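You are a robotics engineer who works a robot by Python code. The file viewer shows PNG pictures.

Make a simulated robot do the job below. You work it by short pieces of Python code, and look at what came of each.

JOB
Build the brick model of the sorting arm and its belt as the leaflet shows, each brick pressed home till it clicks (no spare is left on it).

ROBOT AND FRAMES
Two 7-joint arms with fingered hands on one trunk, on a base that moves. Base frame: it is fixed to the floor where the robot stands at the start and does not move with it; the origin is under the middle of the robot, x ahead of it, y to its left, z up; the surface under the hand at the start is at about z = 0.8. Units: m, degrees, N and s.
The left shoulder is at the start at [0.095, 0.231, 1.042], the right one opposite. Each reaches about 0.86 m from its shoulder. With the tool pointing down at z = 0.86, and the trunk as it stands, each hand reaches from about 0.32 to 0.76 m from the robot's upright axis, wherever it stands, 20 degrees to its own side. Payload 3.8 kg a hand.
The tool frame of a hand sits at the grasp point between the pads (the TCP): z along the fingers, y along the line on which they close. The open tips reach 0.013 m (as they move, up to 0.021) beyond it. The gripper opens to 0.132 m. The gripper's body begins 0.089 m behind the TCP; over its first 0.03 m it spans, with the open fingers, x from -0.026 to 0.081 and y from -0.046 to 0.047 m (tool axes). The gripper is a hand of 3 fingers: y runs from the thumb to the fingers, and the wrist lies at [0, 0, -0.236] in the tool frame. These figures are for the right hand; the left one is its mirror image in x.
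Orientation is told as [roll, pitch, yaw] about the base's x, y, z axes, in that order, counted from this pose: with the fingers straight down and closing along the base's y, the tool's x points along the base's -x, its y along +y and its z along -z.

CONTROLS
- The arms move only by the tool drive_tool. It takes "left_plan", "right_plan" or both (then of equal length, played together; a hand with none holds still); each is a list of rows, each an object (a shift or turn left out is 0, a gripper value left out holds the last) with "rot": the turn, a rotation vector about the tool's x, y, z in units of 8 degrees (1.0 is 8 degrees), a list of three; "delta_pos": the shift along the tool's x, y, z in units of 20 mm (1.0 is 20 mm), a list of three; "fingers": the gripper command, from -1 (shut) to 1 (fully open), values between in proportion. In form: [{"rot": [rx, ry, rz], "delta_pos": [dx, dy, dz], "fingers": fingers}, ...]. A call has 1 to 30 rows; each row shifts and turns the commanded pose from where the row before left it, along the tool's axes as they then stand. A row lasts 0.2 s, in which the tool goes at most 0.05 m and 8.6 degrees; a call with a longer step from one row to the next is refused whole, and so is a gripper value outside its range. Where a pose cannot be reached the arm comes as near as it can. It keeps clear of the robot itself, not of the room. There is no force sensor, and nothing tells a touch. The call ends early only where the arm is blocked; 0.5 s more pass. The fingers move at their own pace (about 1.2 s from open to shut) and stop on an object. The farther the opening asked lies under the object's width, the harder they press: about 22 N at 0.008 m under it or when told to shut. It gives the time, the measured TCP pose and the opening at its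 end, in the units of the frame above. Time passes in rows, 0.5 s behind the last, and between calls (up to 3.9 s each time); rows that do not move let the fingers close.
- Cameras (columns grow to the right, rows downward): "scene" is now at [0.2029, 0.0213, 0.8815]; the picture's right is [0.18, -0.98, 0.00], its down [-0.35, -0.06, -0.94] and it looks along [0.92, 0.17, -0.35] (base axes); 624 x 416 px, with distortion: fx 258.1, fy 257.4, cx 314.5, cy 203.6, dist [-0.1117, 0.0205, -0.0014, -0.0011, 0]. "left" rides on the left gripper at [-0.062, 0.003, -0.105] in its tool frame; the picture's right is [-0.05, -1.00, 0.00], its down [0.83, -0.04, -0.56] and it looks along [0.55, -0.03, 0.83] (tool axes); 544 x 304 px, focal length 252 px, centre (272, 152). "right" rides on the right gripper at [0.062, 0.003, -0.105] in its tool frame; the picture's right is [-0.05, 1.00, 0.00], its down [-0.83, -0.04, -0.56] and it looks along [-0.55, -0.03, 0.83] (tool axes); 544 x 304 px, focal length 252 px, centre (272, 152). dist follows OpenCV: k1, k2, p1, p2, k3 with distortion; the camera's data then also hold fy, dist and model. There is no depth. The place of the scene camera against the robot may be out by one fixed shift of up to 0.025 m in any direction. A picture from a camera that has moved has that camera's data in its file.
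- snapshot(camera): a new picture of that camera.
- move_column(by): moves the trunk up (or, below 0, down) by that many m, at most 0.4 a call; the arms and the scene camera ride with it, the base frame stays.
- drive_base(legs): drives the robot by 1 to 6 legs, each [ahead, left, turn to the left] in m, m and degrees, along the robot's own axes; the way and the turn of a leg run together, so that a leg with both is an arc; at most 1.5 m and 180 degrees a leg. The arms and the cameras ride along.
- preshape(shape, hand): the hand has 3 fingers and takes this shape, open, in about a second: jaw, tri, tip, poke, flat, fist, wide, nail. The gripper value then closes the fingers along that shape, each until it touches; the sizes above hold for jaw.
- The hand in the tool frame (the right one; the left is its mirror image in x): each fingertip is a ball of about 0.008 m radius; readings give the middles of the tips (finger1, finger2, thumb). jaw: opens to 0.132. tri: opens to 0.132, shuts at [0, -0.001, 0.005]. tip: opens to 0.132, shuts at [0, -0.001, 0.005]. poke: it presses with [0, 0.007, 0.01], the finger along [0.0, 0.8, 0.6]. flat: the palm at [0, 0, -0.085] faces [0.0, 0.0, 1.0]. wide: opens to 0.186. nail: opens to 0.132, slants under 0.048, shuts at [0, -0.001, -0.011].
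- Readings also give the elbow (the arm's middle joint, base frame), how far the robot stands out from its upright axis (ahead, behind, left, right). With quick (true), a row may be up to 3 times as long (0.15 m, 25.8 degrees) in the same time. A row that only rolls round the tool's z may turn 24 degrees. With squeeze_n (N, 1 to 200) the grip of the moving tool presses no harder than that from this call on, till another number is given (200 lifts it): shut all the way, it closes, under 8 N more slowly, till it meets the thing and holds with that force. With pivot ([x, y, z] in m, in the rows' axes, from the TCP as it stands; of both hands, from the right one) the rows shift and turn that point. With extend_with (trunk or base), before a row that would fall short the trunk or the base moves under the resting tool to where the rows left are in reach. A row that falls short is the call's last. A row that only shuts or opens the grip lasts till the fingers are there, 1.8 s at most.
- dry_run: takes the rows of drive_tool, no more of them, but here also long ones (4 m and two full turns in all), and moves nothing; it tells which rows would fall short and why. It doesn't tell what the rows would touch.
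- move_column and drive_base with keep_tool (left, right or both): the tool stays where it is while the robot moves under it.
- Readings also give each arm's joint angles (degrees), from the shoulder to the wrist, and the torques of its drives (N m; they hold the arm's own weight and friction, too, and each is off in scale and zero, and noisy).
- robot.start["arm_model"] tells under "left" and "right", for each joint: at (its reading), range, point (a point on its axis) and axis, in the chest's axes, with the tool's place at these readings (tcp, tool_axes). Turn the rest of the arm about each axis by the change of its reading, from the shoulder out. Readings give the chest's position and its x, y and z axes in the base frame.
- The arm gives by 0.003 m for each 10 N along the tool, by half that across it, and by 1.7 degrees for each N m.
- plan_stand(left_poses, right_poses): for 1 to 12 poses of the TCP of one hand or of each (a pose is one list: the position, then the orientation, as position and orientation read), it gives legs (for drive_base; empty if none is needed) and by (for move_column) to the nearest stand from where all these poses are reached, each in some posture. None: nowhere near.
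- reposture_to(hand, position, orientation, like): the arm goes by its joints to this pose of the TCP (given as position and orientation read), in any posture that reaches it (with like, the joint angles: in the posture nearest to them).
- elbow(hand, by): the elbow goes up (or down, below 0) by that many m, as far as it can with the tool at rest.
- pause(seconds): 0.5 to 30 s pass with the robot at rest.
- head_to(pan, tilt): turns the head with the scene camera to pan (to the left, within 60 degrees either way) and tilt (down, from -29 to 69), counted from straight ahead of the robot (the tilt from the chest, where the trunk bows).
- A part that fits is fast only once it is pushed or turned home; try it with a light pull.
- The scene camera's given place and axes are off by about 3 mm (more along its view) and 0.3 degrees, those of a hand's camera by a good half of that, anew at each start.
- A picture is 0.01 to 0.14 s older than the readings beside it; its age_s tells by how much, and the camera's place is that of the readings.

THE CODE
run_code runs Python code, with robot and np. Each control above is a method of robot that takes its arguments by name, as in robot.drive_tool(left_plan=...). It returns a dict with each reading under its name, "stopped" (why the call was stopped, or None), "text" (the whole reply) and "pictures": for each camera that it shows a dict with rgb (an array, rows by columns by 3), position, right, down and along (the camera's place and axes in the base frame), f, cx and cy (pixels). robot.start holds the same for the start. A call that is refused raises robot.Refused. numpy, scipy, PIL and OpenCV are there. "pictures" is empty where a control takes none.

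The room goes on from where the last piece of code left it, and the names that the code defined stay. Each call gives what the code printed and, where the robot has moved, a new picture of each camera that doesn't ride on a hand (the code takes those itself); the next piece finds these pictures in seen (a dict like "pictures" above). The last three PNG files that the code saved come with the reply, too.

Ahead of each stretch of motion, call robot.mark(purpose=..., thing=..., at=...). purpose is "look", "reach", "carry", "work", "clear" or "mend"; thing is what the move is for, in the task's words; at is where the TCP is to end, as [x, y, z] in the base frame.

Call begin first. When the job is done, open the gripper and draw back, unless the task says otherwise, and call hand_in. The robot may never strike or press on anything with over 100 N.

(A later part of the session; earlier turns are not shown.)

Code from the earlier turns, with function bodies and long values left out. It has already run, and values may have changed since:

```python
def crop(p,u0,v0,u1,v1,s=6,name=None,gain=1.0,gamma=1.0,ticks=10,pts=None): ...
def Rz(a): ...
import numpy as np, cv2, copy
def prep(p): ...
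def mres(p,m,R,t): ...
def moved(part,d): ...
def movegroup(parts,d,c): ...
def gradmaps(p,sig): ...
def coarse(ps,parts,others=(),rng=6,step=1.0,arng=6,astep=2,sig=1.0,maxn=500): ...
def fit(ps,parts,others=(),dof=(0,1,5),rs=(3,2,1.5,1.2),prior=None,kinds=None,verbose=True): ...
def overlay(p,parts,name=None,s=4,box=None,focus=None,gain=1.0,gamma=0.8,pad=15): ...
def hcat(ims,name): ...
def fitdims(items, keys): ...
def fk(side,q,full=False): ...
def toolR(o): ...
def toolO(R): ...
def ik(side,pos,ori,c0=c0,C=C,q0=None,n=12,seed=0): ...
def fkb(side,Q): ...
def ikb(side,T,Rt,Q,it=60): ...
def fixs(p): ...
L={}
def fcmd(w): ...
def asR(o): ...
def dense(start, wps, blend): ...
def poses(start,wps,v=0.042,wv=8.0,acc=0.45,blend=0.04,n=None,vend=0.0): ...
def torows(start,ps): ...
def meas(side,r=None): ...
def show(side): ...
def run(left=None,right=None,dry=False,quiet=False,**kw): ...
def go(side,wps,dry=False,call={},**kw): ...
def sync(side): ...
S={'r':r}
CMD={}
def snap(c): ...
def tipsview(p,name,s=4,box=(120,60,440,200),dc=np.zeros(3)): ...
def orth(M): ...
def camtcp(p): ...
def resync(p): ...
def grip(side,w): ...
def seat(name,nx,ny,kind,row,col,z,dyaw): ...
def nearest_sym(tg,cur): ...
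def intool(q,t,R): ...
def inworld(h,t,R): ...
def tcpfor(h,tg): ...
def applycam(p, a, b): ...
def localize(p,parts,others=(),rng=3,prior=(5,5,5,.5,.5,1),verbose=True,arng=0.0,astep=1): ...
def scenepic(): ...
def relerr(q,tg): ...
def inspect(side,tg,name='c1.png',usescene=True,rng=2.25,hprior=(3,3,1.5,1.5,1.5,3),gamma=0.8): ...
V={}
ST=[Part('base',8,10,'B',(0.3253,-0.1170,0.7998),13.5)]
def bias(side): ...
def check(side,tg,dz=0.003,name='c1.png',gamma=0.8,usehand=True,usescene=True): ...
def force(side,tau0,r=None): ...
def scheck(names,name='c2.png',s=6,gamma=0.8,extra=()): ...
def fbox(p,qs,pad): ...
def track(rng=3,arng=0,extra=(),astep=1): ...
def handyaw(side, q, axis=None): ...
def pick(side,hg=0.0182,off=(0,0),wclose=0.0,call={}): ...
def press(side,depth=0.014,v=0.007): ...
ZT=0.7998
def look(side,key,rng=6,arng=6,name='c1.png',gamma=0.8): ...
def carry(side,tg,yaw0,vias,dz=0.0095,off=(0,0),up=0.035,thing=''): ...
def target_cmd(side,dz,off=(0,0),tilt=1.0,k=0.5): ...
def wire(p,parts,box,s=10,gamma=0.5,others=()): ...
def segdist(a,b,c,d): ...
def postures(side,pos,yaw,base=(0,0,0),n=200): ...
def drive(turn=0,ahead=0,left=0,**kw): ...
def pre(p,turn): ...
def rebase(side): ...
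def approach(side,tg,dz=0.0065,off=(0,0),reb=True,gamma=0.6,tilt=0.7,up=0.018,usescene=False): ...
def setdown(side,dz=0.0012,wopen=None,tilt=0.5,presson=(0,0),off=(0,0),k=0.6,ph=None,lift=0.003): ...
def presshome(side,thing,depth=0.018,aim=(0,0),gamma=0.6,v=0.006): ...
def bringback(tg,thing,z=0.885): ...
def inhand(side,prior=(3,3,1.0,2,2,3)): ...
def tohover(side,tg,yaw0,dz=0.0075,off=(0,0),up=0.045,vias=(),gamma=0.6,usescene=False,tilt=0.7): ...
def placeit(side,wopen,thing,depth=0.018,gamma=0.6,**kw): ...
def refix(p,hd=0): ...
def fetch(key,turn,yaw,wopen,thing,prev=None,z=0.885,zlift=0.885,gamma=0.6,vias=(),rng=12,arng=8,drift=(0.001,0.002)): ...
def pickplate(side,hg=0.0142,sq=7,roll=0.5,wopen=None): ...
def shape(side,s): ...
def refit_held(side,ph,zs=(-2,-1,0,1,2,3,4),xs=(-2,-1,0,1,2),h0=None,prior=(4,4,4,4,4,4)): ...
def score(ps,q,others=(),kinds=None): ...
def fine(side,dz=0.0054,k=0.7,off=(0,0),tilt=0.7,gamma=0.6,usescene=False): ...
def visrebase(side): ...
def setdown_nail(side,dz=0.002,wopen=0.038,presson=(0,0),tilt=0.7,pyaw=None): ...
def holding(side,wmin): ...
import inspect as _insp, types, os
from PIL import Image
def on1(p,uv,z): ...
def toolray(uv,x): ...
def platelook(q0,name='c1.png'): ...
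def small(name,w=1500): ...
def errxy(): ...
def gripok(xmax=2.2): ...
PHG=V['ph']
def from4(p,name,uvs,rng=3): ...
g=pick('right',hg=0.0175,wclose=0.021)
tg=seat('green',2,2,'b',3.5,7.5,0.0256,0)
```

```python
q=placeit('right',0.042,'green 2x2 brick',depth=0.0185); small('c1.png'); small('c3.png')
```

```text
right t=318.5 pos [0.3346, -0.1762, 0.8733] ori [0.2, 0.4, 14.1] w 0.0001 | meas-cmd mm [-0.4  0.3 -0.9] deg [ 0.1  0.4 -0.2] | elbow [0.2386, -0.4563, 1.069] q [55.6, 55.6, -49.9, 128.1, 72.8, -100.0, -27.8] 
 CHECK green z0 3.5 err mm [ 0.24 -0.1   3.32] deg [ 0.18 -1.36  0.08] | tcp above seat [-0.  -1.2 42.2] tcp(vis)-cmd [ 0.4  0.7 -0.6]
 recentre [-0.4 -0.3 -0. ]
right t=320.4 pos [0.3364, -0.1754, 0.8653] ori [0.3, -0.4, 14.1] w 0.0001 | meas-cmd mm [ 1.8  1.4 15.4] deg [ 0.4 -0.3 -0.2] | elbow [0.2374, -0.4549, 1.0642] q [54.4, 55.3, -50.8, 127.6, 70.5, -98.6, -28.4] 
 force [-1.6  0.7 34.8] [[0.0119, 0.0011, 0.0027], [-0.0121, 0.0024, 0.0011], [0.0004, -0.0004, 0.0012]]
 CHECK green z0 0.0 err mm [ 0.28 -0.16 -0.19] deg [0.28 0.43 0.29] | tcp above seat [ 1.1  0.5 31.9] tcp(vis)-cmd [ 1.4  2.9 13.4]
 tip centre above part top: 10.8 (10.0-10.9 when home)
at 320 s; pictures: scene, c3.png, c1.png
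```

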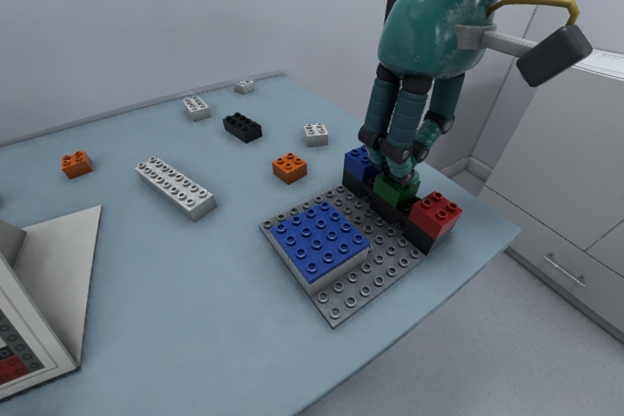

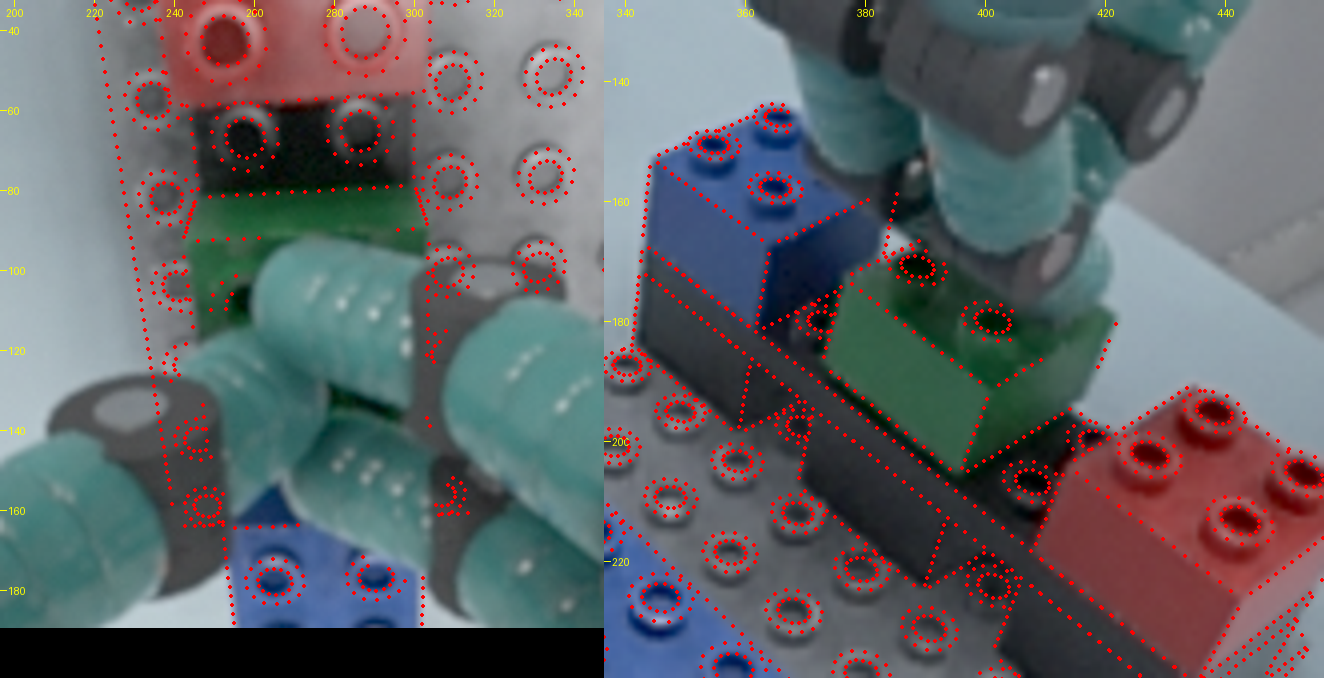

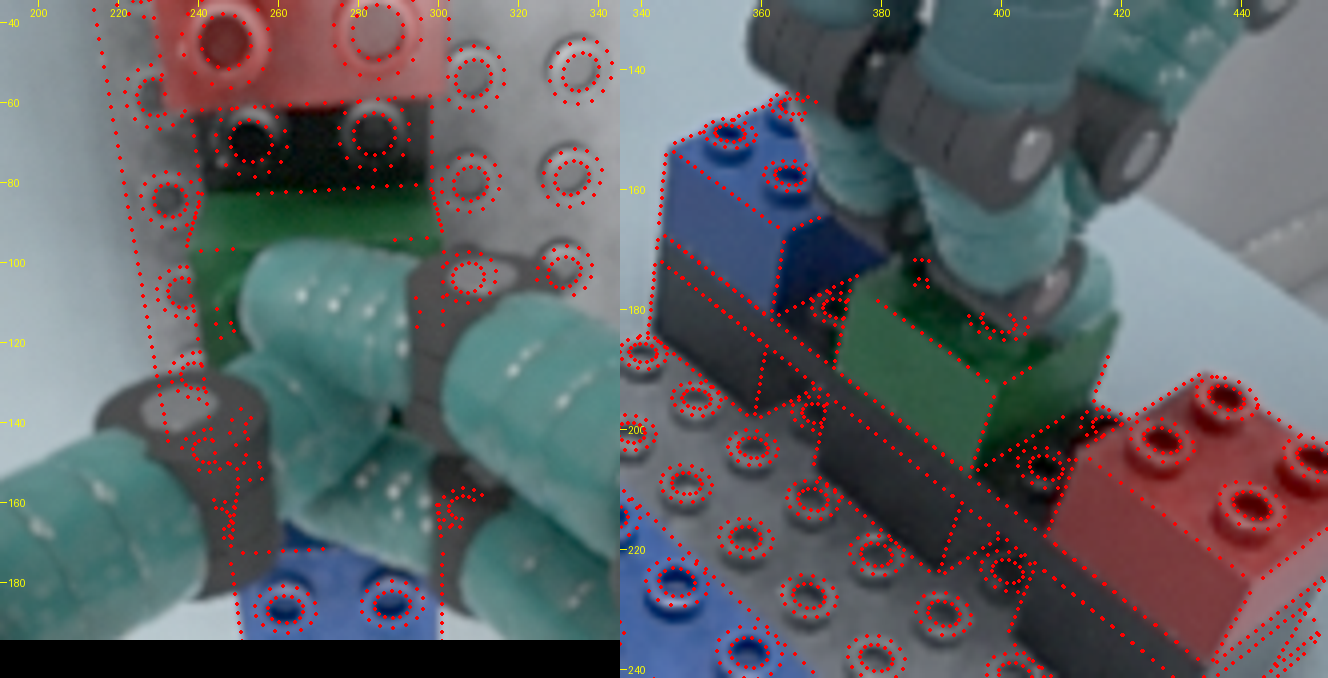

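```python
ST.append(V['tg'])
q=fetch('wC',36,14,0.05,'white 2x4 brick',['green'],z=0.885,zlift=0.897,drift=(0.001,0.001)); small('c2.png')
Image.fromarray(V['ph']['rgb']).resize((544*2,304*2),Image.LANCZOS).save('c3.png'); PHC=V['ph']
```

```text
right t=323.4 pos [0.5516, -0.3885, 0.888] ori [-0.2, 0.1, -22.3] w 0.0483 | meas-cmd mm [-1.  -1.7  3. ] deg [-0.1  0.2 -0.1] | elbow [0.2595, -0.4551, 1.1116] q [64.6, 57.6, -43.9, 67.5, 74.0, -93.8, -49.7] 
 plate now base t=[ 0.3226 -0.1289  0.7998] yaw=14.31 tilt=[0. 0.] moved [-0.6 -0.7  0. ] -0.21
 loc scene shift mm [ 0.1  -0.1  -0.17] deg [-0.06  0.   -0.02]
 SEAT green dz 0.01 mm | with tilt dz -0.09 [0.23 0.3 ]
 base [-0.0003  0.0004 -0.2   ] -> [-1.80e-03 -1.40e-03  3.57e+01] t 325.6  chest [-0.0079, -0.0056, 1.1772]
right t=325.6 pos [0.6749, 0.0093, 0.8878] ori [-0.2, 0.0, 13.8] w 0.0485 | meas-cmd mm [1.8 0.1 2.8] deg [-0.2 -0.   0.1] | elbow [0.481, -0.2108, 1.1137] q [64.6, 57.6, -43.9, 67.5, 73.9, -93.8, -49.7] 
 rebase [2.5 1.6 2.1]
 fit wC t=[0.6809 0.0167 0.7998] yaw=14.73 tilt=[0. 0.] n=397/413 rms=0.20 sd [0.04 0.04 0.11]
 tcp(cam)-cmd [ 0.5  1.  -0.5] free z 0.8002 part in tool [-6.6  4.6 87.3]
at 326 s; pictures: scene, c1.png, c2.png, c3.png
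```

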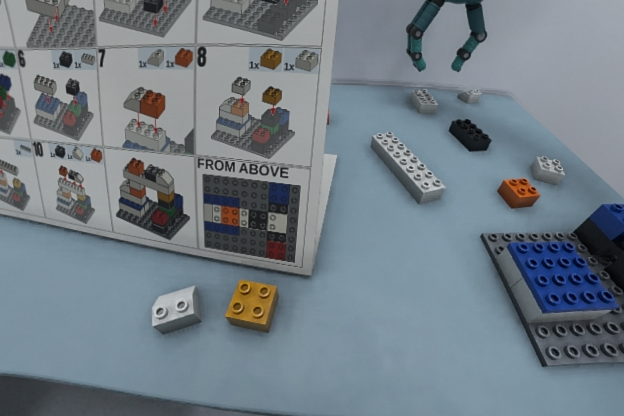

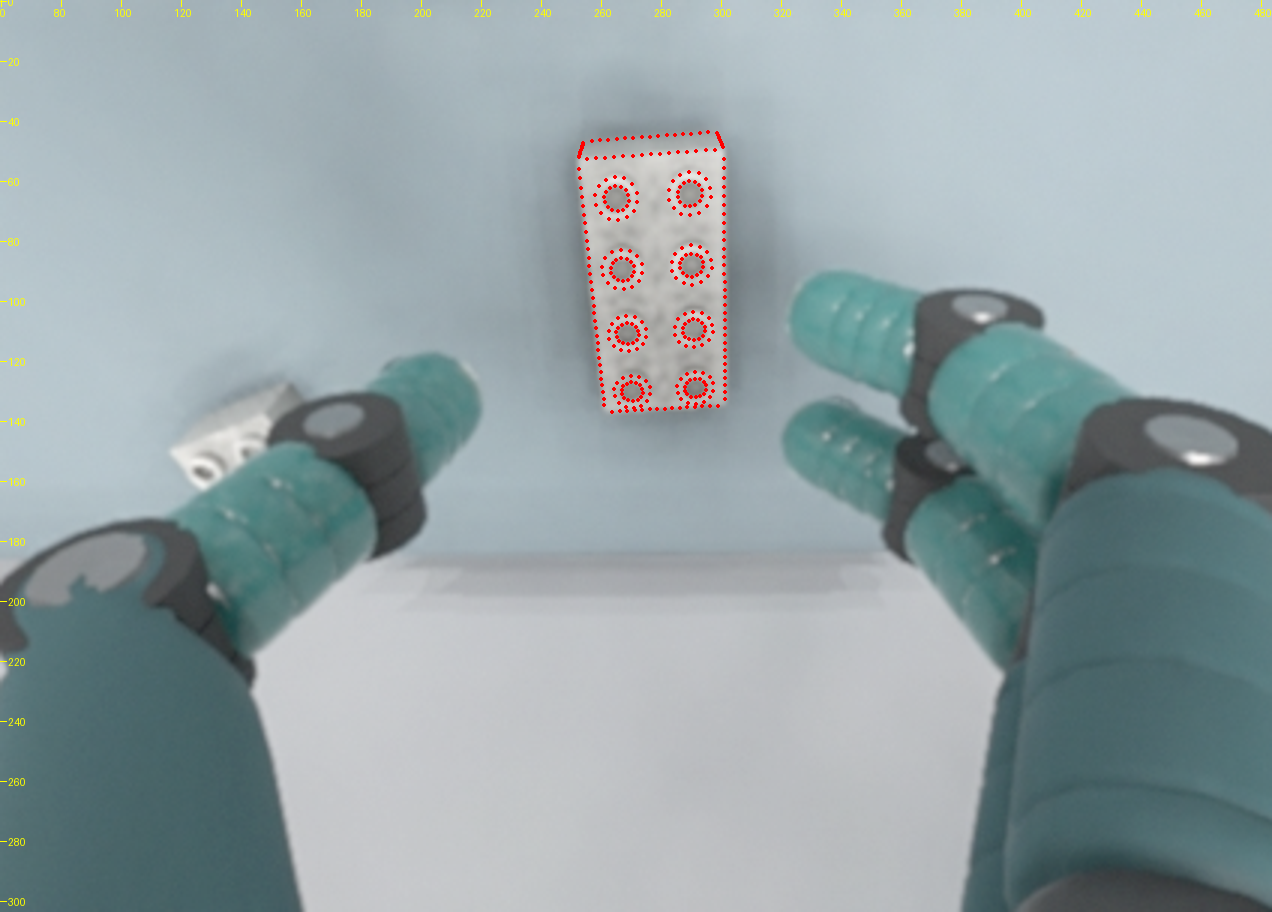

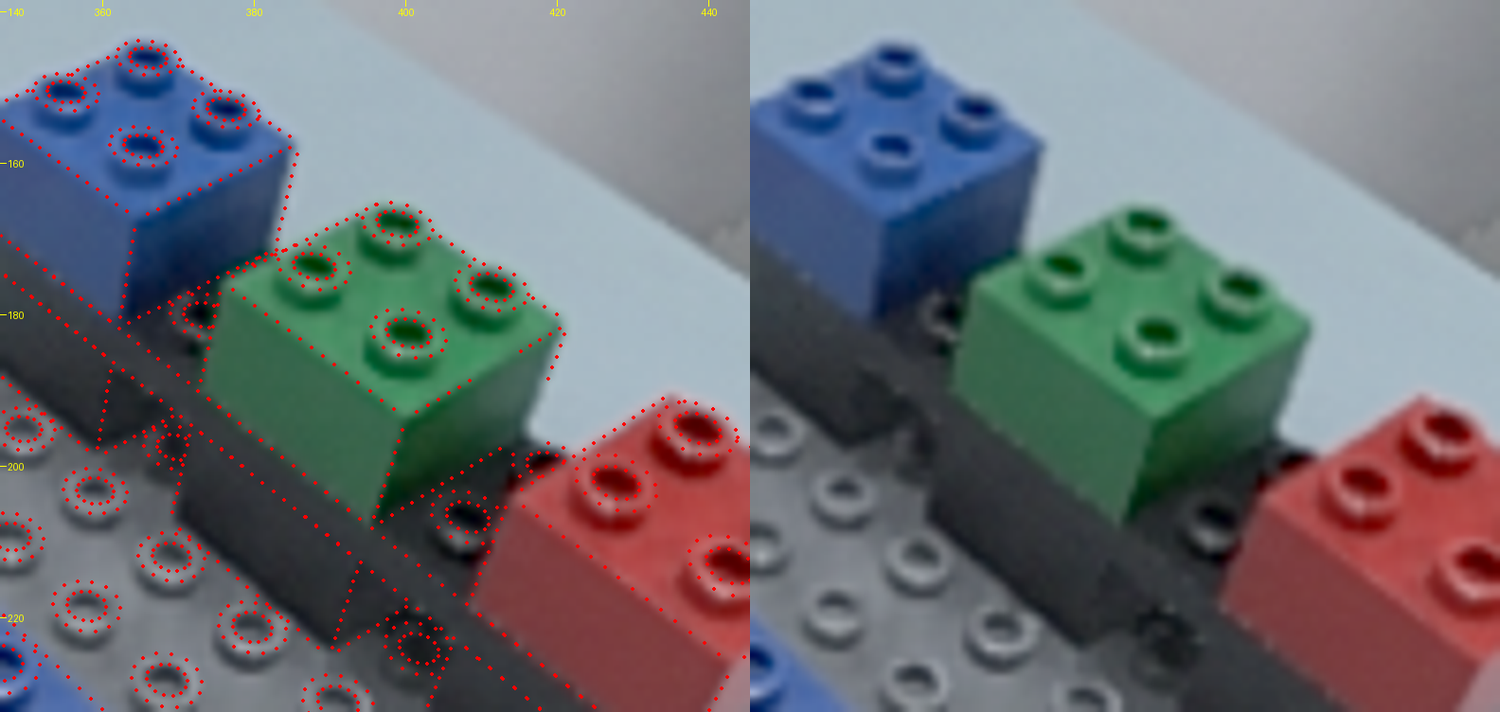

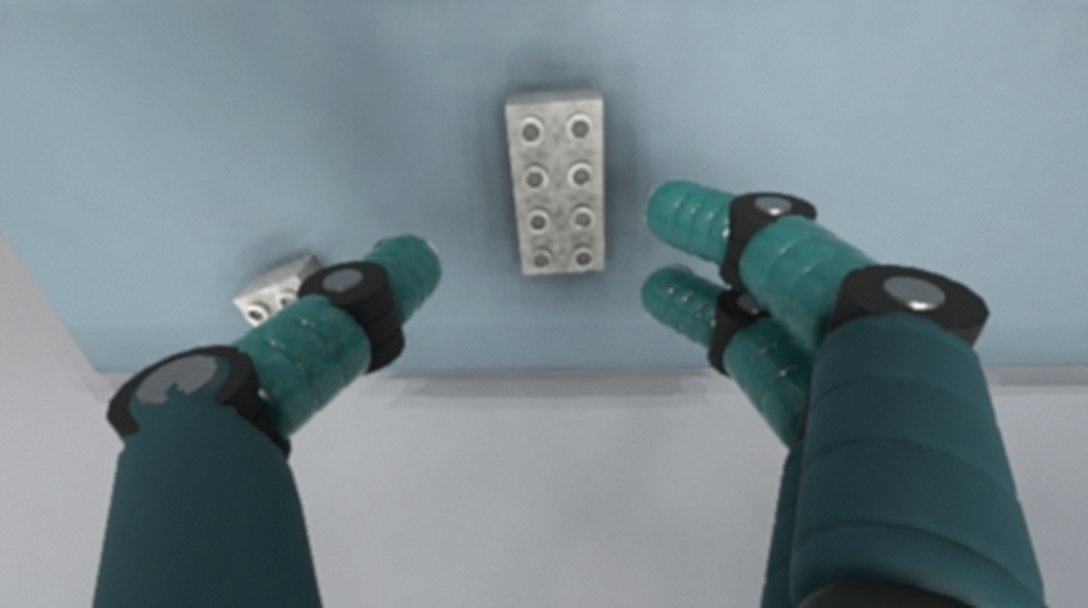

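```python
g=pick('right',hg=0.0192,wclose=0.021); overlay(V['gph'],[g],'c3.png',3,box=[120,0,420,260],gamma=0.8); gripok(3)
tg=seat('wC',4,2,'b',3.5,1.5,0.0256,90); bringback(tg,'white 2x4 brick',z=0.897); holding('right',0.026)
tg=seat('wC',4,2,'b',3.5,1.5,0.0256,90)
run(right=poses(CMD['right'],[(tg.t+[0,0,0.065],-75.7,None),(tg.t+[0,0,0.015],None,None)]),dry=True)
```

```text
right t=328.2 pos [0.6789, 0.0154, 0.8181] ori [-0.3, 0.3, 14.8] w 0.0279 | meas-cmd mm [-2.  -1.3 -0.9] deg [-0.4  0.2  0.1] | elbow [0.472, -0.1967, 1.0824] q [61.6, 52.1, -45.7, 60.0, 70.6, -86.7, -53.9] 
 tips [[0.0123, 0.0208, 0.0058], [-0.0125, 0.0228, 0.0054], [0.0005, -0.0208, 0.0039]]
 fit wC t=[0.6806 0.0161 0.8014] yaw=15.68 tilt=[-0.49  0.56] n=378/386 rms=0.25 sd [0.11 0.09 0.13 0.25 0.17 0.09]
 held [-0.81 -0.71 16.71] [0.6  0.54]
right t=329.6 pos [0.6804, 0.0173, 0.8965] ori [-0.2, 0.3, 14.8] w 0.0279 | meas-cmd mm [-0.5  0.6 -0.5] deg [-0.3  0.2  0.1] | elbow [0.48, -0.2032, 1.1131] q [66.2, 56.1, -43.1, 64.8, 73.0, -95.1, -51.8] 
 base [-1.80e-03 -1.30e-03  3.57e+01] -> [-0.0008  0.003  -0.5   ] t 331.8  chest [-0.0105, 0.0002, 1.1767]
right t=331.8 pos [0.5614, -0.3859, 0.8955] ori [-0.1, 0.2, -21.2] w 0.0274 | meas-cmd mm [ 0.6 -0.3 -1.5] deg [-0.   0.2  0.3] | elbow [0.2685, -0.4467, 1.1167] q [66.2, 56.1, -43.1, 64.8, 73.0, -95.1, -51.8] 
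 rebase [ 1.   0.3 -1.3]
 plate now base t=[ 0.3226 -0.1289  0.7998] yaw=14.30 tilt=[0. 0.] moved [ 0. -0.  0.] -0.0
dry N=13: every row is in reach
right fingertips at the last pose, as now bent (base frame): [[0.328, -0.066, 0.842], [0.334, -0.089, 0.842], [0.289, -0.088, 0.843]]
at 332 s; pictures: scene, c3.png
```

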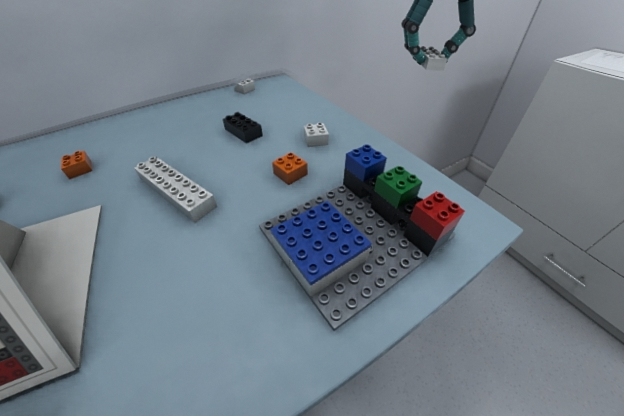

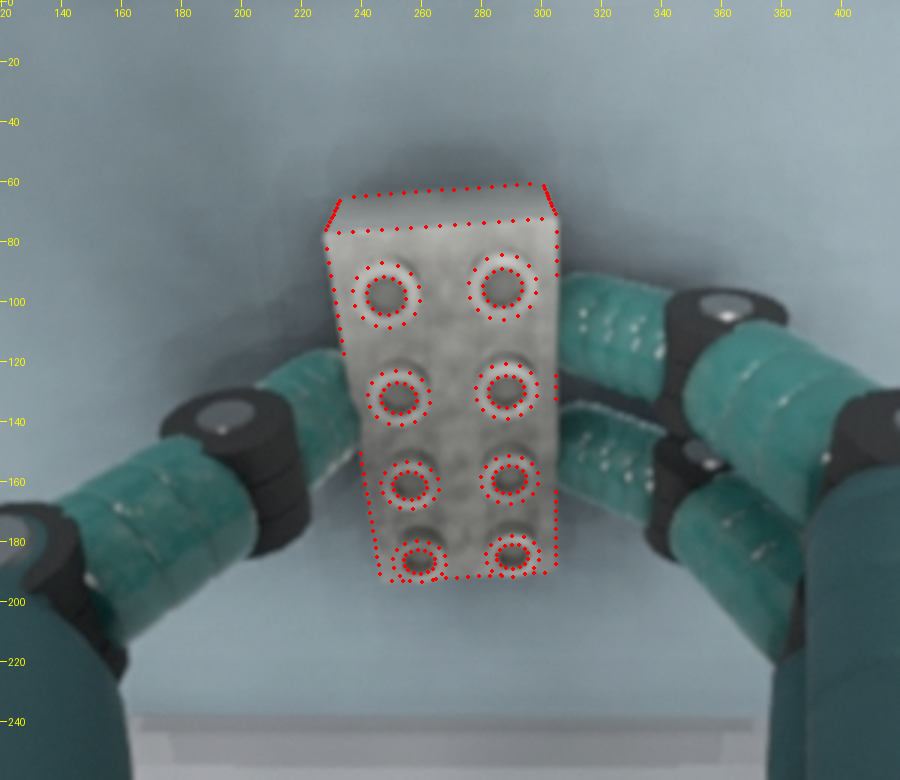

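```python
q=tohover('right',tg,-76,dz=0.0075,up=0.045,usescene=True,gamma=0.8); small('c1.png')
```

```text
in hand [-0.95 -0.9  16.85] tilt [0.48 0.37]
right t=335.3 pos [0.3114, -0.0825, 0.8567] ori [0.2, 0.1, -76.5] w 0.0274 | meas-cmd mm [-0.2 -1.2  0.5] deg [-0.2  0.   0.1] | elbow [0.2985, -0.3784, 1.0661] q [66.9, 42.2, -65.5, 126.0, 69.7, -96.5, 79.2] 
 loc right shift mm [1.34 0.35 1.11] deg [0.2  0.03 0.05]
 hand only: err v,w,z mm [-1.12 -1.25  7.18] deg [-0.48  0.29 -0.27]
 loc scene shift mm [ 0.06 -0.04 -0.24] deg [-0.02  0.12 -0.03]
 fit wC t=[ 0.31   -0.0839  0.8386] yaw=-75.96 tilt=[0.2  0.47] n=679/711 rms=0.24 sd [0.07 0.06 0.07 0.13 0.2  0.08]
 both     : err v,w,z mm [-1.13 -1.27  7.15] deg [-0.41  0.31 -0.27]
 in hand [-0.78 -0.84 16.51] change [ 0.17  0.06 -0.34] [0.11 0.12 0.23]
 tcp(vis)-cmd [-1.01 -1.57 -1.09] [-0.4  -0.01 -0.04]
at 335 s; pictures: scene, c1.png
```

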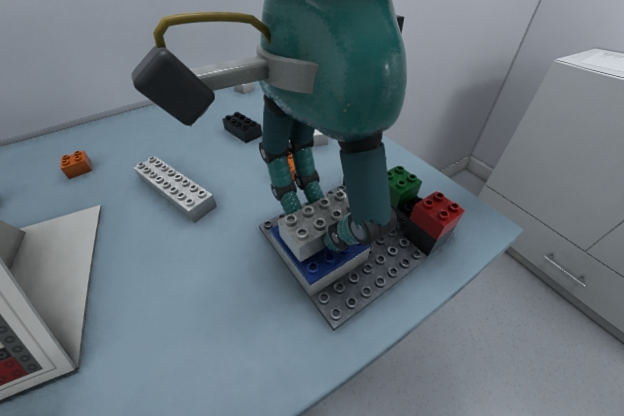

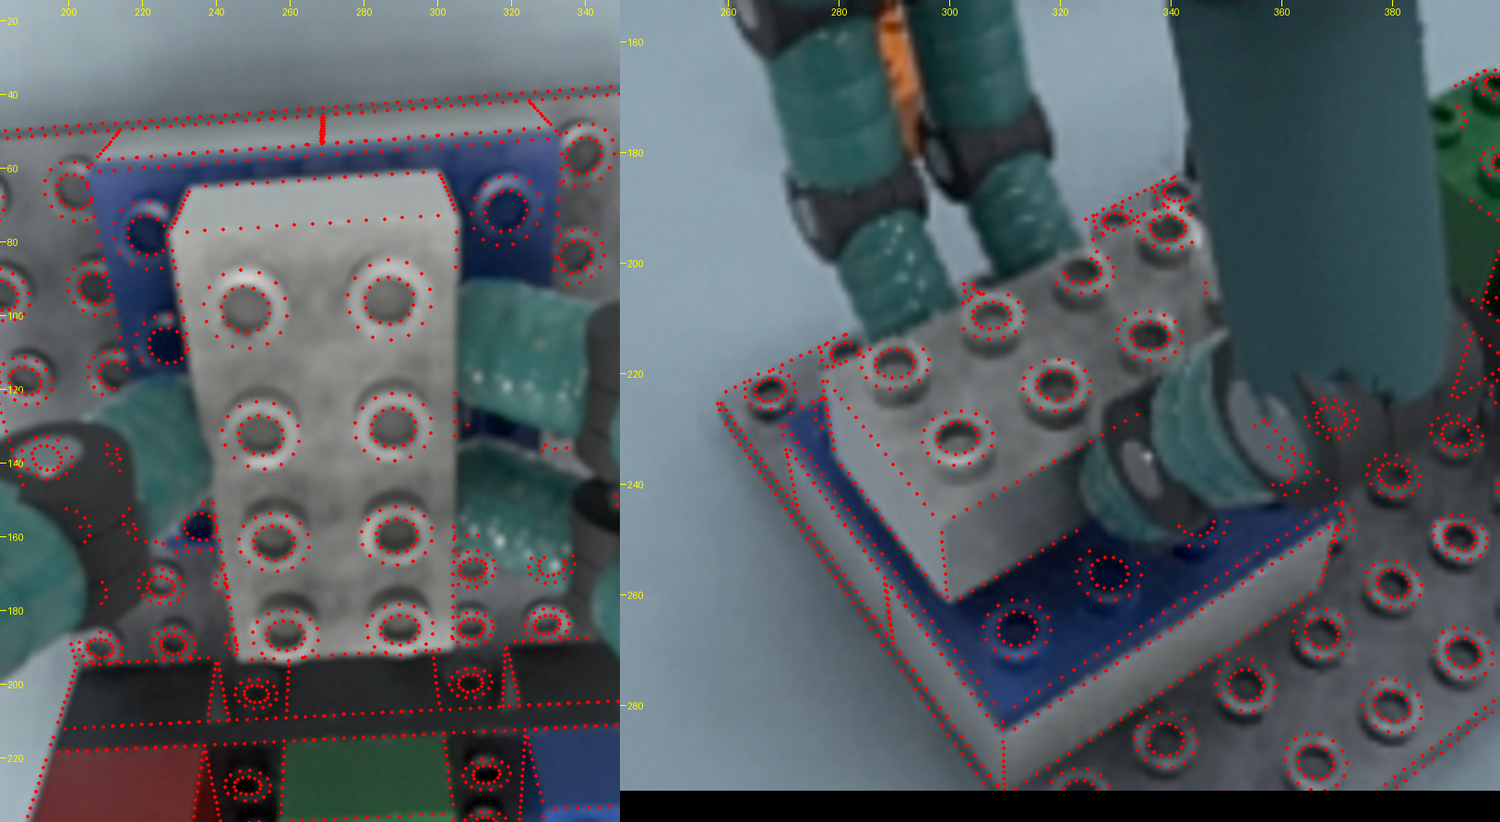

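```python
q=fine('right',dz=0.0056,k=0.8,usescene=True,gamma=0.8)
if errxy()<0.9:
    visrebase('right'); q=placeit('right',0.042,'white 2x4 brick',depth=0.0178,gamma=0.8)
small('c1.png'); small('c3.png')
```

```text
right t=336.2 pos [0.311, -0.0808, 0.8549] ori [0.4, 0.5, -76.6] w 0.0274 | meas-cmd mm [-1.1 -0.6  0.4] deg [-0.1  0.  -0.3] | elbow [0.2939, -0.3825, 1.0682] q [66.7, 42.4, -65.4, 126.1, 69.3, -96.1, 79.1] 
 loc right shift mm [1.41 1.13 0.79] deg [ 0.32 -0.11  0.06]
 hand only: err v,w,z mm [-0.4  -0.32  6.46] deg [-0.05  0.08 -0.27]
 loc scene shift mm [-0.02 -0.01 -0.17] deg [-0.    0.11 -0.01]
 fit wC t=[ 0.3105 -0.0829  0.8377] yaw=-75.97 tilt=[0.01 0.06] n=681/705 rms=0.24 sd [0.07 0.06 0.07 0.14 0.2  0.08]
 both     : err v,w,z mm [-0.4  -0.45  6.31] deg [-0.06  0.03 -0.27]
 in hand [-0.82 -0.83 16.54] change [-0.04  0.01  0.03] [-0.06 -0.05 -0.01]
 tcp(vis)-cmd [-1.13 -1.79 -0.21] [-0.29  0.01 -0.32]
right t=341.7 pos [0.3089, -0.0809, 0.8757] ori [-0.2, -0.2, -76.0] w 0.0001 | meas-cmd mm [0.5 1.9 1.5] deg [-0.2  0.1  0. ] | elbow [0.3023, -0.3781, 1.0765] q [68.8, 42.2, -63.9, 127.2, 72.7, -98.6, 80.2] 
 CHECK wC z0 3.5 err mm [0.16 0.06 3.61] deg [-0.4  -0.05  0.04] | tcp above seat [-2.4  0.5 42.9] tcp(vis)-cmd [-0.1  0.4  0.1]
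 recentre [ 0.5 -0.2 -0. ]
right t=343.6 pos [0.3142, -0.0805, 0.8636] ori [0.5, -0.1, -76.0] w 0.0001 | meas-cmd mm [ 5.3  2.6 14.4] deg [ 0.  -0.5  0. ] | elbow [0.3002, -0.3813, 1.072] q [67.6, 42.1, -64.8, 126.2, 70.3, -97.5, 79.0] 
 force [ 4.8  0.  33.6] [[0.0119, -0.0012, 0.0022], [-0.012, -0.0026, -0.0002], [-0.0007, -0.0026, -0.0003]]
 CHECK wC z0 0.5 err mm [0.2  0.02 0.61] deg [-0.58 -0.51  0.24] | tcp above seat [ 1.7  1.6 31.5] tcp(vis)-cmd [ 3.2  2.7 13.7]
 tip centre above part top: 11.3 (10.0-10.9 when home)
at 344 s; pictures: scene, c1.png, c3.png
```

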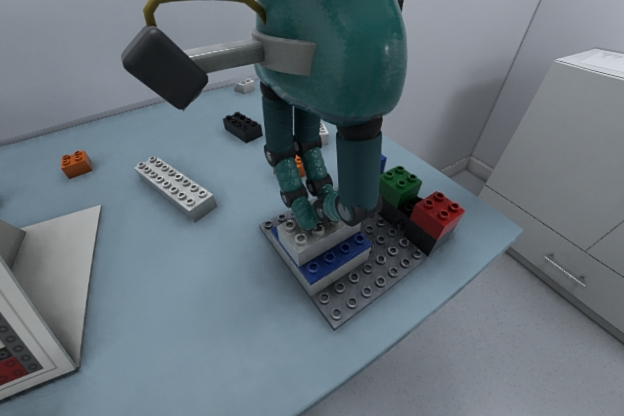

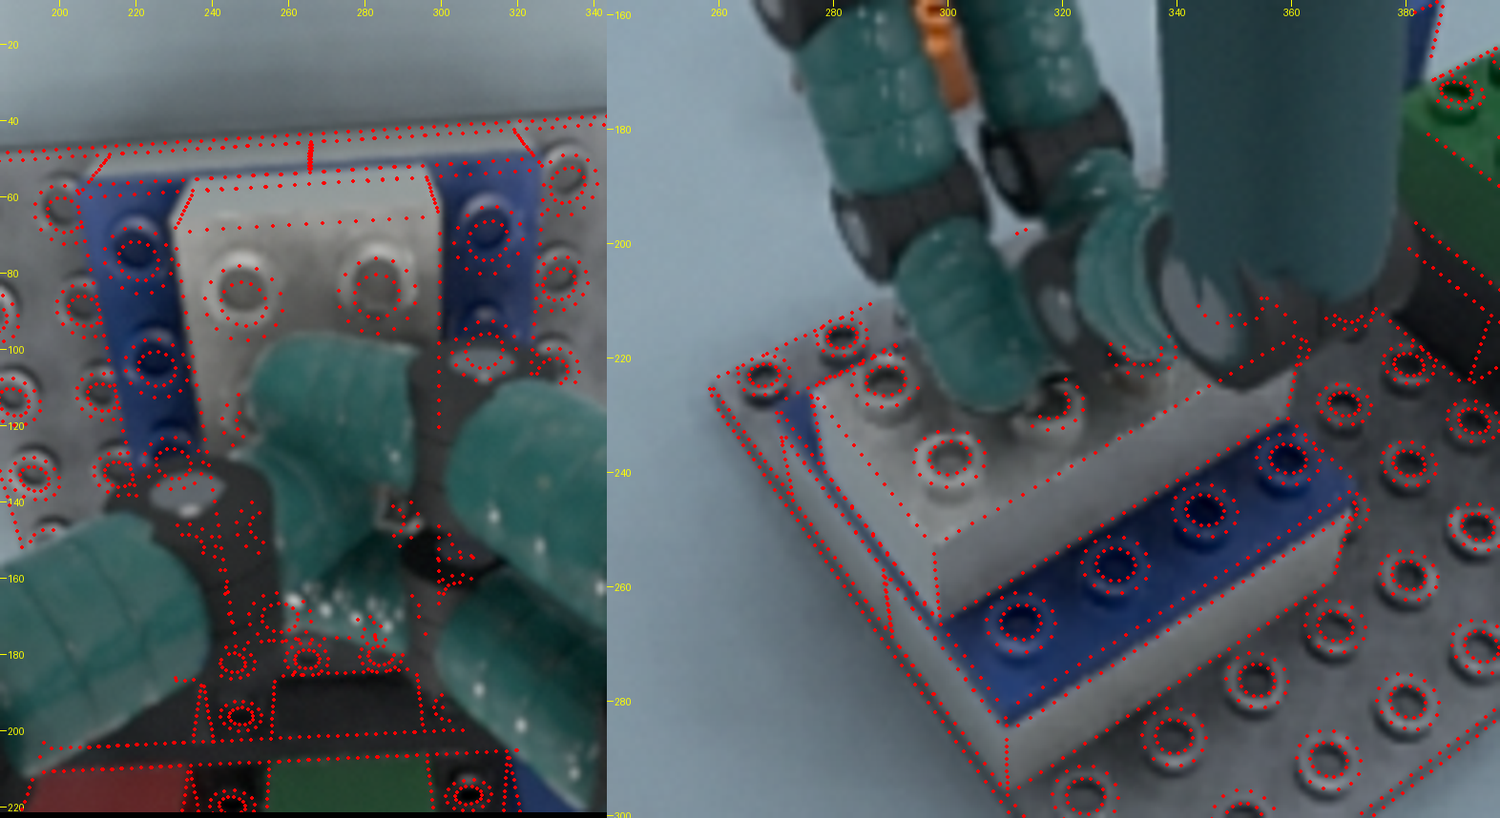

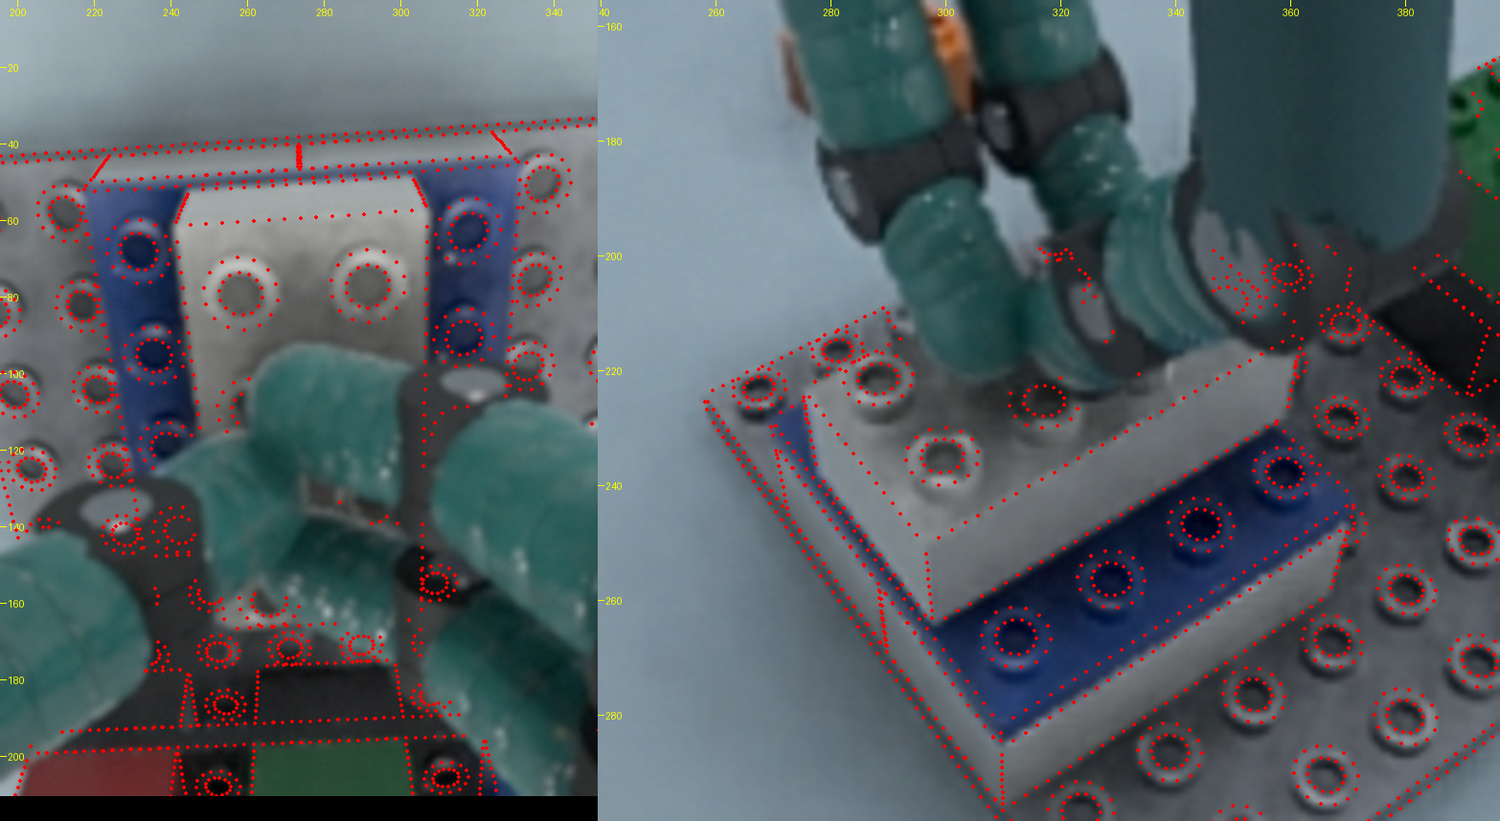

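```python
c=CMD['right']; z0=S['r']['right_position'][2]; T1=np.array(S['r']['right_joint torques'])
run(right=[(c[0]+[0.0008,0,-d],c[1],c[2]) for d in (0.002,0.0036)])
print('extra force',force('right',T1),'hand sank mm',round((z0-S['r']['right_position'][2])*1e3,2),S['r']['right_fingertips'])
q=check('right',V['tg'],gamma=0.8); small('c1.png')
b=V['b']; oth=[o for o in ST]; q1=fit([b],[V['tg']],oth,dof=(2,),rs=(2,1.5,1.2),verbose=False)[0]; print('scene only',relerr(q1,V['tg']))
```

```text
right t=344.4 pos [0.3141, -0.0798, 0.8624] ori [0.6, -0.1, -76.0] w 0.0001 | meas-cmd mm [ 4.4  3.3 16.8] deg [ 0.  -0.6  0. ] | elbow [0.3002, -0.3813, 1.072] q [67.6, 41.9, -64.9, 125.7, 70.1, -97.4, 78.6] 
extra force [ 0.  -1.   8.6] hand sank mm 1.2 [[0.0117, -0.0028, 0.0014], [-0.0116, -0.0044, -0.0008], [-0.0007, -0.0026, -0.0003]]
 CHECK wC z0 0.0 err mm [0.14 0.01 0.36] deg [-0.43 -0.23  0.03] | tcp above seat [ 3.2 -0.1 30.3] tcp(vis)-cmd [ 4.2  1.4 16.1]
scene only (array([0.        , 0.        , 0.10823785]), array([0., 0., 0.]))
at 344 s; pictures: scene, c1.png
```

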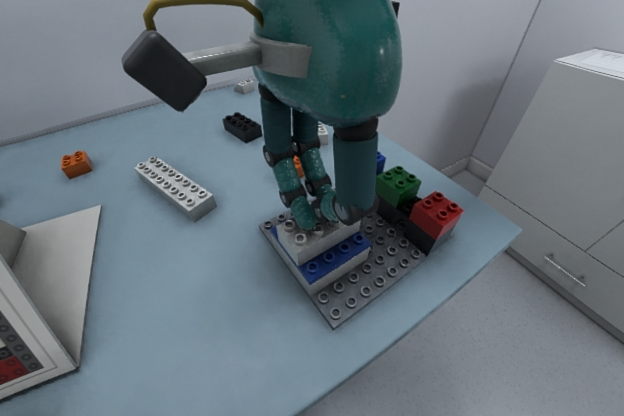

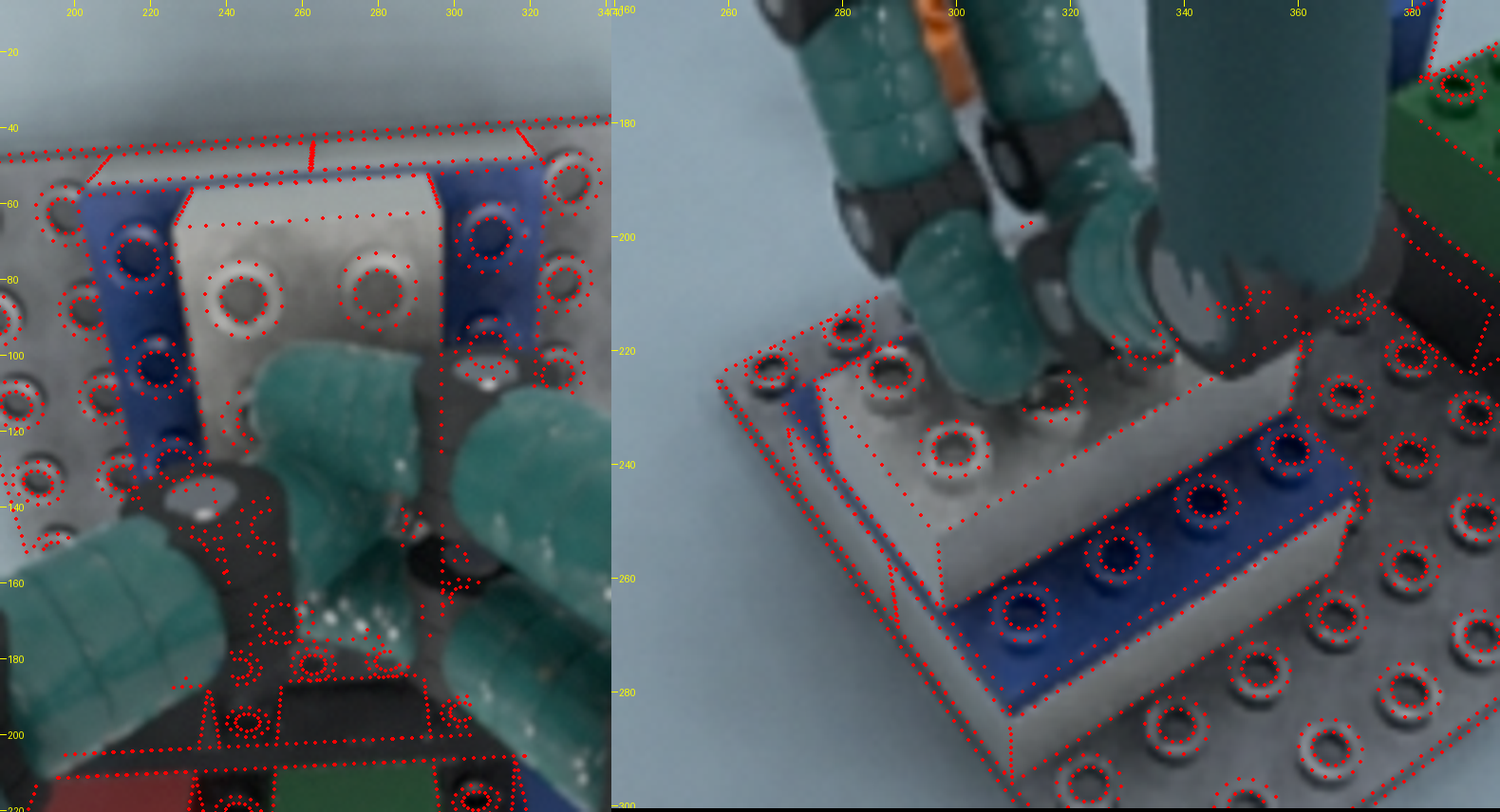

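```python
ST.append(V['tg'])
print('base edge',[np.round(on1(PHG,uv,ZT+0.002),3) for uv in ((459,1),(485,85),(509,167),(543,152))])
print('apex',np.round(on1(PHG,(505,90),ZT+0.002),3))
ps=scenepic(); print([np.round(on1(ps,uv,ZT+0.002),3) for uv in ((101,207),(79,370),(24,233),(10,268))])
crop(PHG,430,0,544,200,5,'c1.png',1.0,1.0,10); crop(ps,0,170,140,416,4,'c2.png',1.0,1.0,10)
print(os.listdir('pics')[:10],len(os.listdir('pics')))
```

```text
base edge [array([0.443, 0.394, 0.802]), array([0.436, 0.463, 0.802]), array([0.428, 0.56 , 0.802]), array([0.401, 0.557, 0.802])]
apex [0.424 0.475 0.802]
[array([0.46 , 0.14 , 0.802]), array([0.272, 0.124, 0.802]), array([0.446, 0.225, 0.802]), array([0.396, 0.219, 0.802])]
['294_right.json', '222_right.json', '220_scene.json', '001_scene.png', '438_right.json', '090_right.png', '257_scene.png', '374_scene.json', '511_scene.json', '366_scene.json'] 700
at 344 s; pictures: c1.png, c2.png
```

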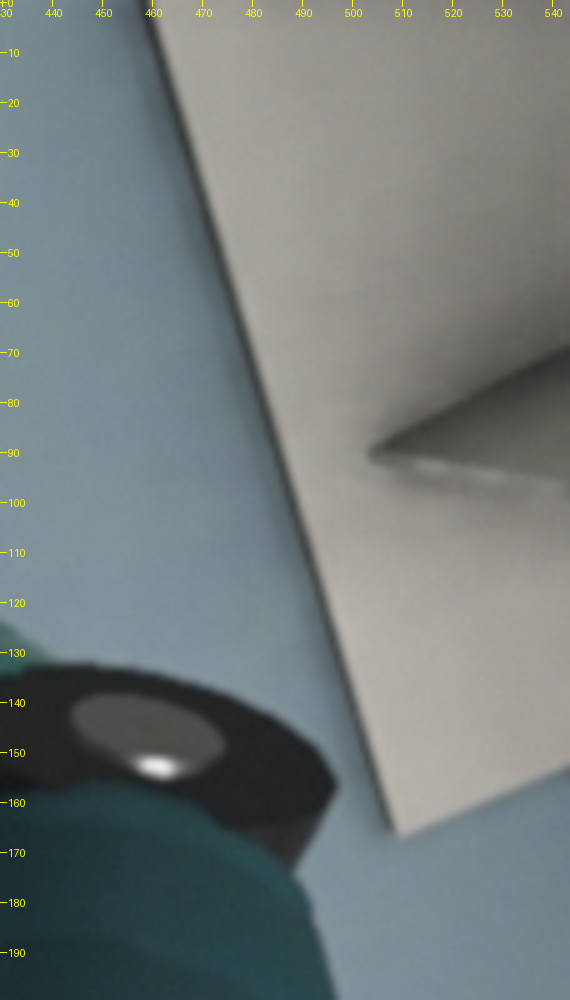

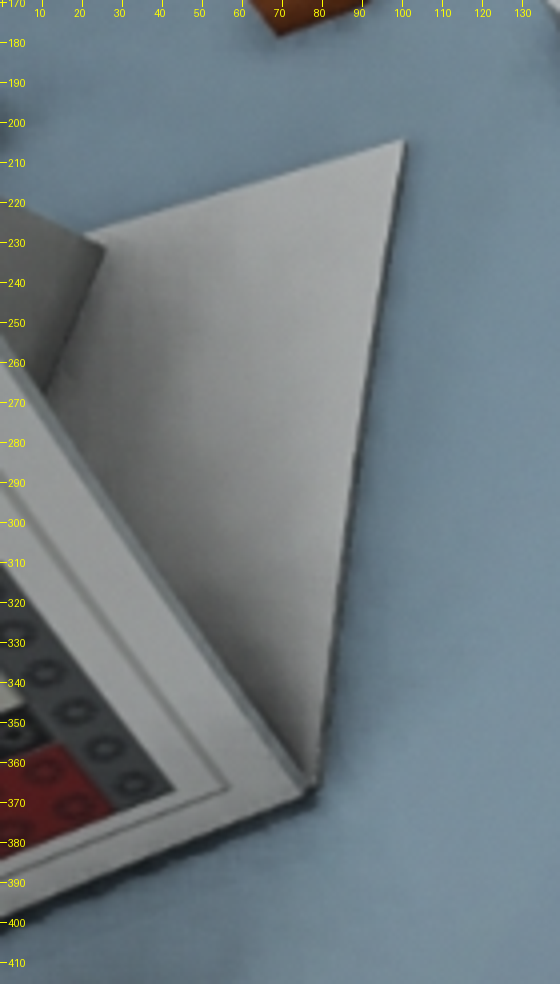

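```python
g=L['green'].copy(); g.name='k4'; g.t=np.array([0.520,0.307,ZT]); g.R=Rz(26); L['k4']=g
for th in (56,64,72):
  for z in (0.817,):
    o=postures('right',np.r_[L['k4'].t[:2],z],116,base=(0,0,th)); print(th,z,len(o))
    for a in o[::max(1,len(o)//6)]: print('   ',round(a[0],3),np.round(a[1],2),np.round(a[2]))
```

```text
56 0.817 184
    0.075 [0.45 0.02 1.01] [  53.   34.  -24.   73.   46. -103. -125.]
    0.013 [0.24 0.19 1.06] [ 81. -18.  86.  74. -65. -91. 172.]
    0.093 [0.51 0.01 1.11] [  70.   51.  -65.   74.   79.  -81. -113.]
    0.099 [0.51 0.02 1.14] [  77.   52.  -77.   74.   86.  -74. -112.]
    0.103 [0.51 0.03 1.16] [  82.   53.  -87.   74.   93.  -69. -112.]
    0.105 [0.5  0.04 1.19] [  91.   52. -103.   74.  103.  -61. -113.]
    0.102 [0.48 0.08 1.24] [ 104.   47. -128.   74.  124.  -48. -120.]
64 0.817 188
    0.088 [0.47 0.02 0.99] [  43.   40.  -16.   83.   47. -106. -121.]
    0.098 [0.52 0.01 1.07] [  52.   56.  -42.   84.   69.  -90. -111.]
    0.108 [0.53 0.02 1.12] [  64.   63.  -63.   84.   81.  -78. -108.]
    0.111 [0.53 0.03 1.15] [  72.   65.  -78.   84.   88.  -71. -107.]
    0.111 [0.53 0.04 1.18] [  80.   66.  -89.   84.   93.  -65. -107.]
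    0.11 [0.52 0.05 1.21] [  91.   65. -108.   84.  102.  -56. -109.]
    0.107 [0.49 0.1  1.27] [ 107.   56. -137.   84.  125.  -41. -117.]
72 0.817 188
    0.047 [0.25 0.2  0.97] [  59.   -7.   66.   93.  -45. -110.  172.]
    0.108 [0.53 0.01 1.07] [  39.   65.  -32.   92.   70.  -90. -108.]
    0.113 [0.55 0.02 1.14] [  55.   75.  -59.   93.   83.  -75. -104.]
    0.113 [0.55 0.03 1.17] [  67.   78.  -77.   93.   89.  -66. -103.]
    0.113 [0.55 0.05 1.2 ] [  77.   78.  -91.   93.   93.  -61. -103.]
    0.113 [0.54 0.07 1.23] [  90.   77. -110.   93.  100.  -53. -105.]
    0.11 [0.51 0.11 1.28] [ 109.   68. -141.   92.  119.  -38. -112.]
at 344 s; pictures: none, as the robot has not moved
```

```python
q=fetch('k4',62,-64,0.05,'black 2x2 brick',['wC'],z=0.885,zlift=0.90,drift=(0.003,0.002),gamma=0.6); small('c2.png'); PHK=V['ph']
```

```text
right t=347.9 pos [0.5086, -0.3171, 0.885] ori [0.0, -0.1, -126.4] w 0.0495 | meas-cmd mm [-0.8  1.5  0. ] deg [-0.1  0.1  0.1] | elbow [0.2501, -0.4683, 1.1235] q [64.6, 61.6, -51.4, 86.9, 79.1, -90.8, 72.0] 
 plate now base t=[ 0.3224 -0.1287  0.7998] yaw=14.34 tilt=[0. 0.] moved [-0.2  0.2  0. ] 0.04
 loc scene shift mm [ 0.14 -0.17 -0.29] deg [-0.11  0.   -0.01]
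 SEAT wC dz 0.19 mm | with tilt dz 0.15 [-0.05  0.12]
 base [-0.0008  0.003  -0.5   ] -> [-1.20e-03 -1.10e-03  6.32e+01] t 351.0  chest [-0.0048, -0.0087, 1.1784]
right t=351.0 pos [0.51, 0.3146, 0.8845] ori [-0.1, -0.1, -62.8] w 0.0495 | meas-cmd mm [-3.2  0.8 -0.5] deg [-0.1  0.  -0. ] | elbow [0.5302, 0.0175, 1.1212] q [64.6, 61.6, -51.5, 86.8, 79.0, -90.8, 72.1] 
 rebase [-3.3  1.   0.1]
 fit k4 t=[0.5194 0.3063 0.7998] yaw=24.97 tilt=[0. 0.] n=207/237 rms=0.25 sd [0.06 0.06 0.28]
 tcp(cam)-cmd [-0.1  0.1  0.4] free z 0.7992 part in tool [-11.9   4.5  85.3]
at 351 s; pictures: scene, c1.png, c2.png
```

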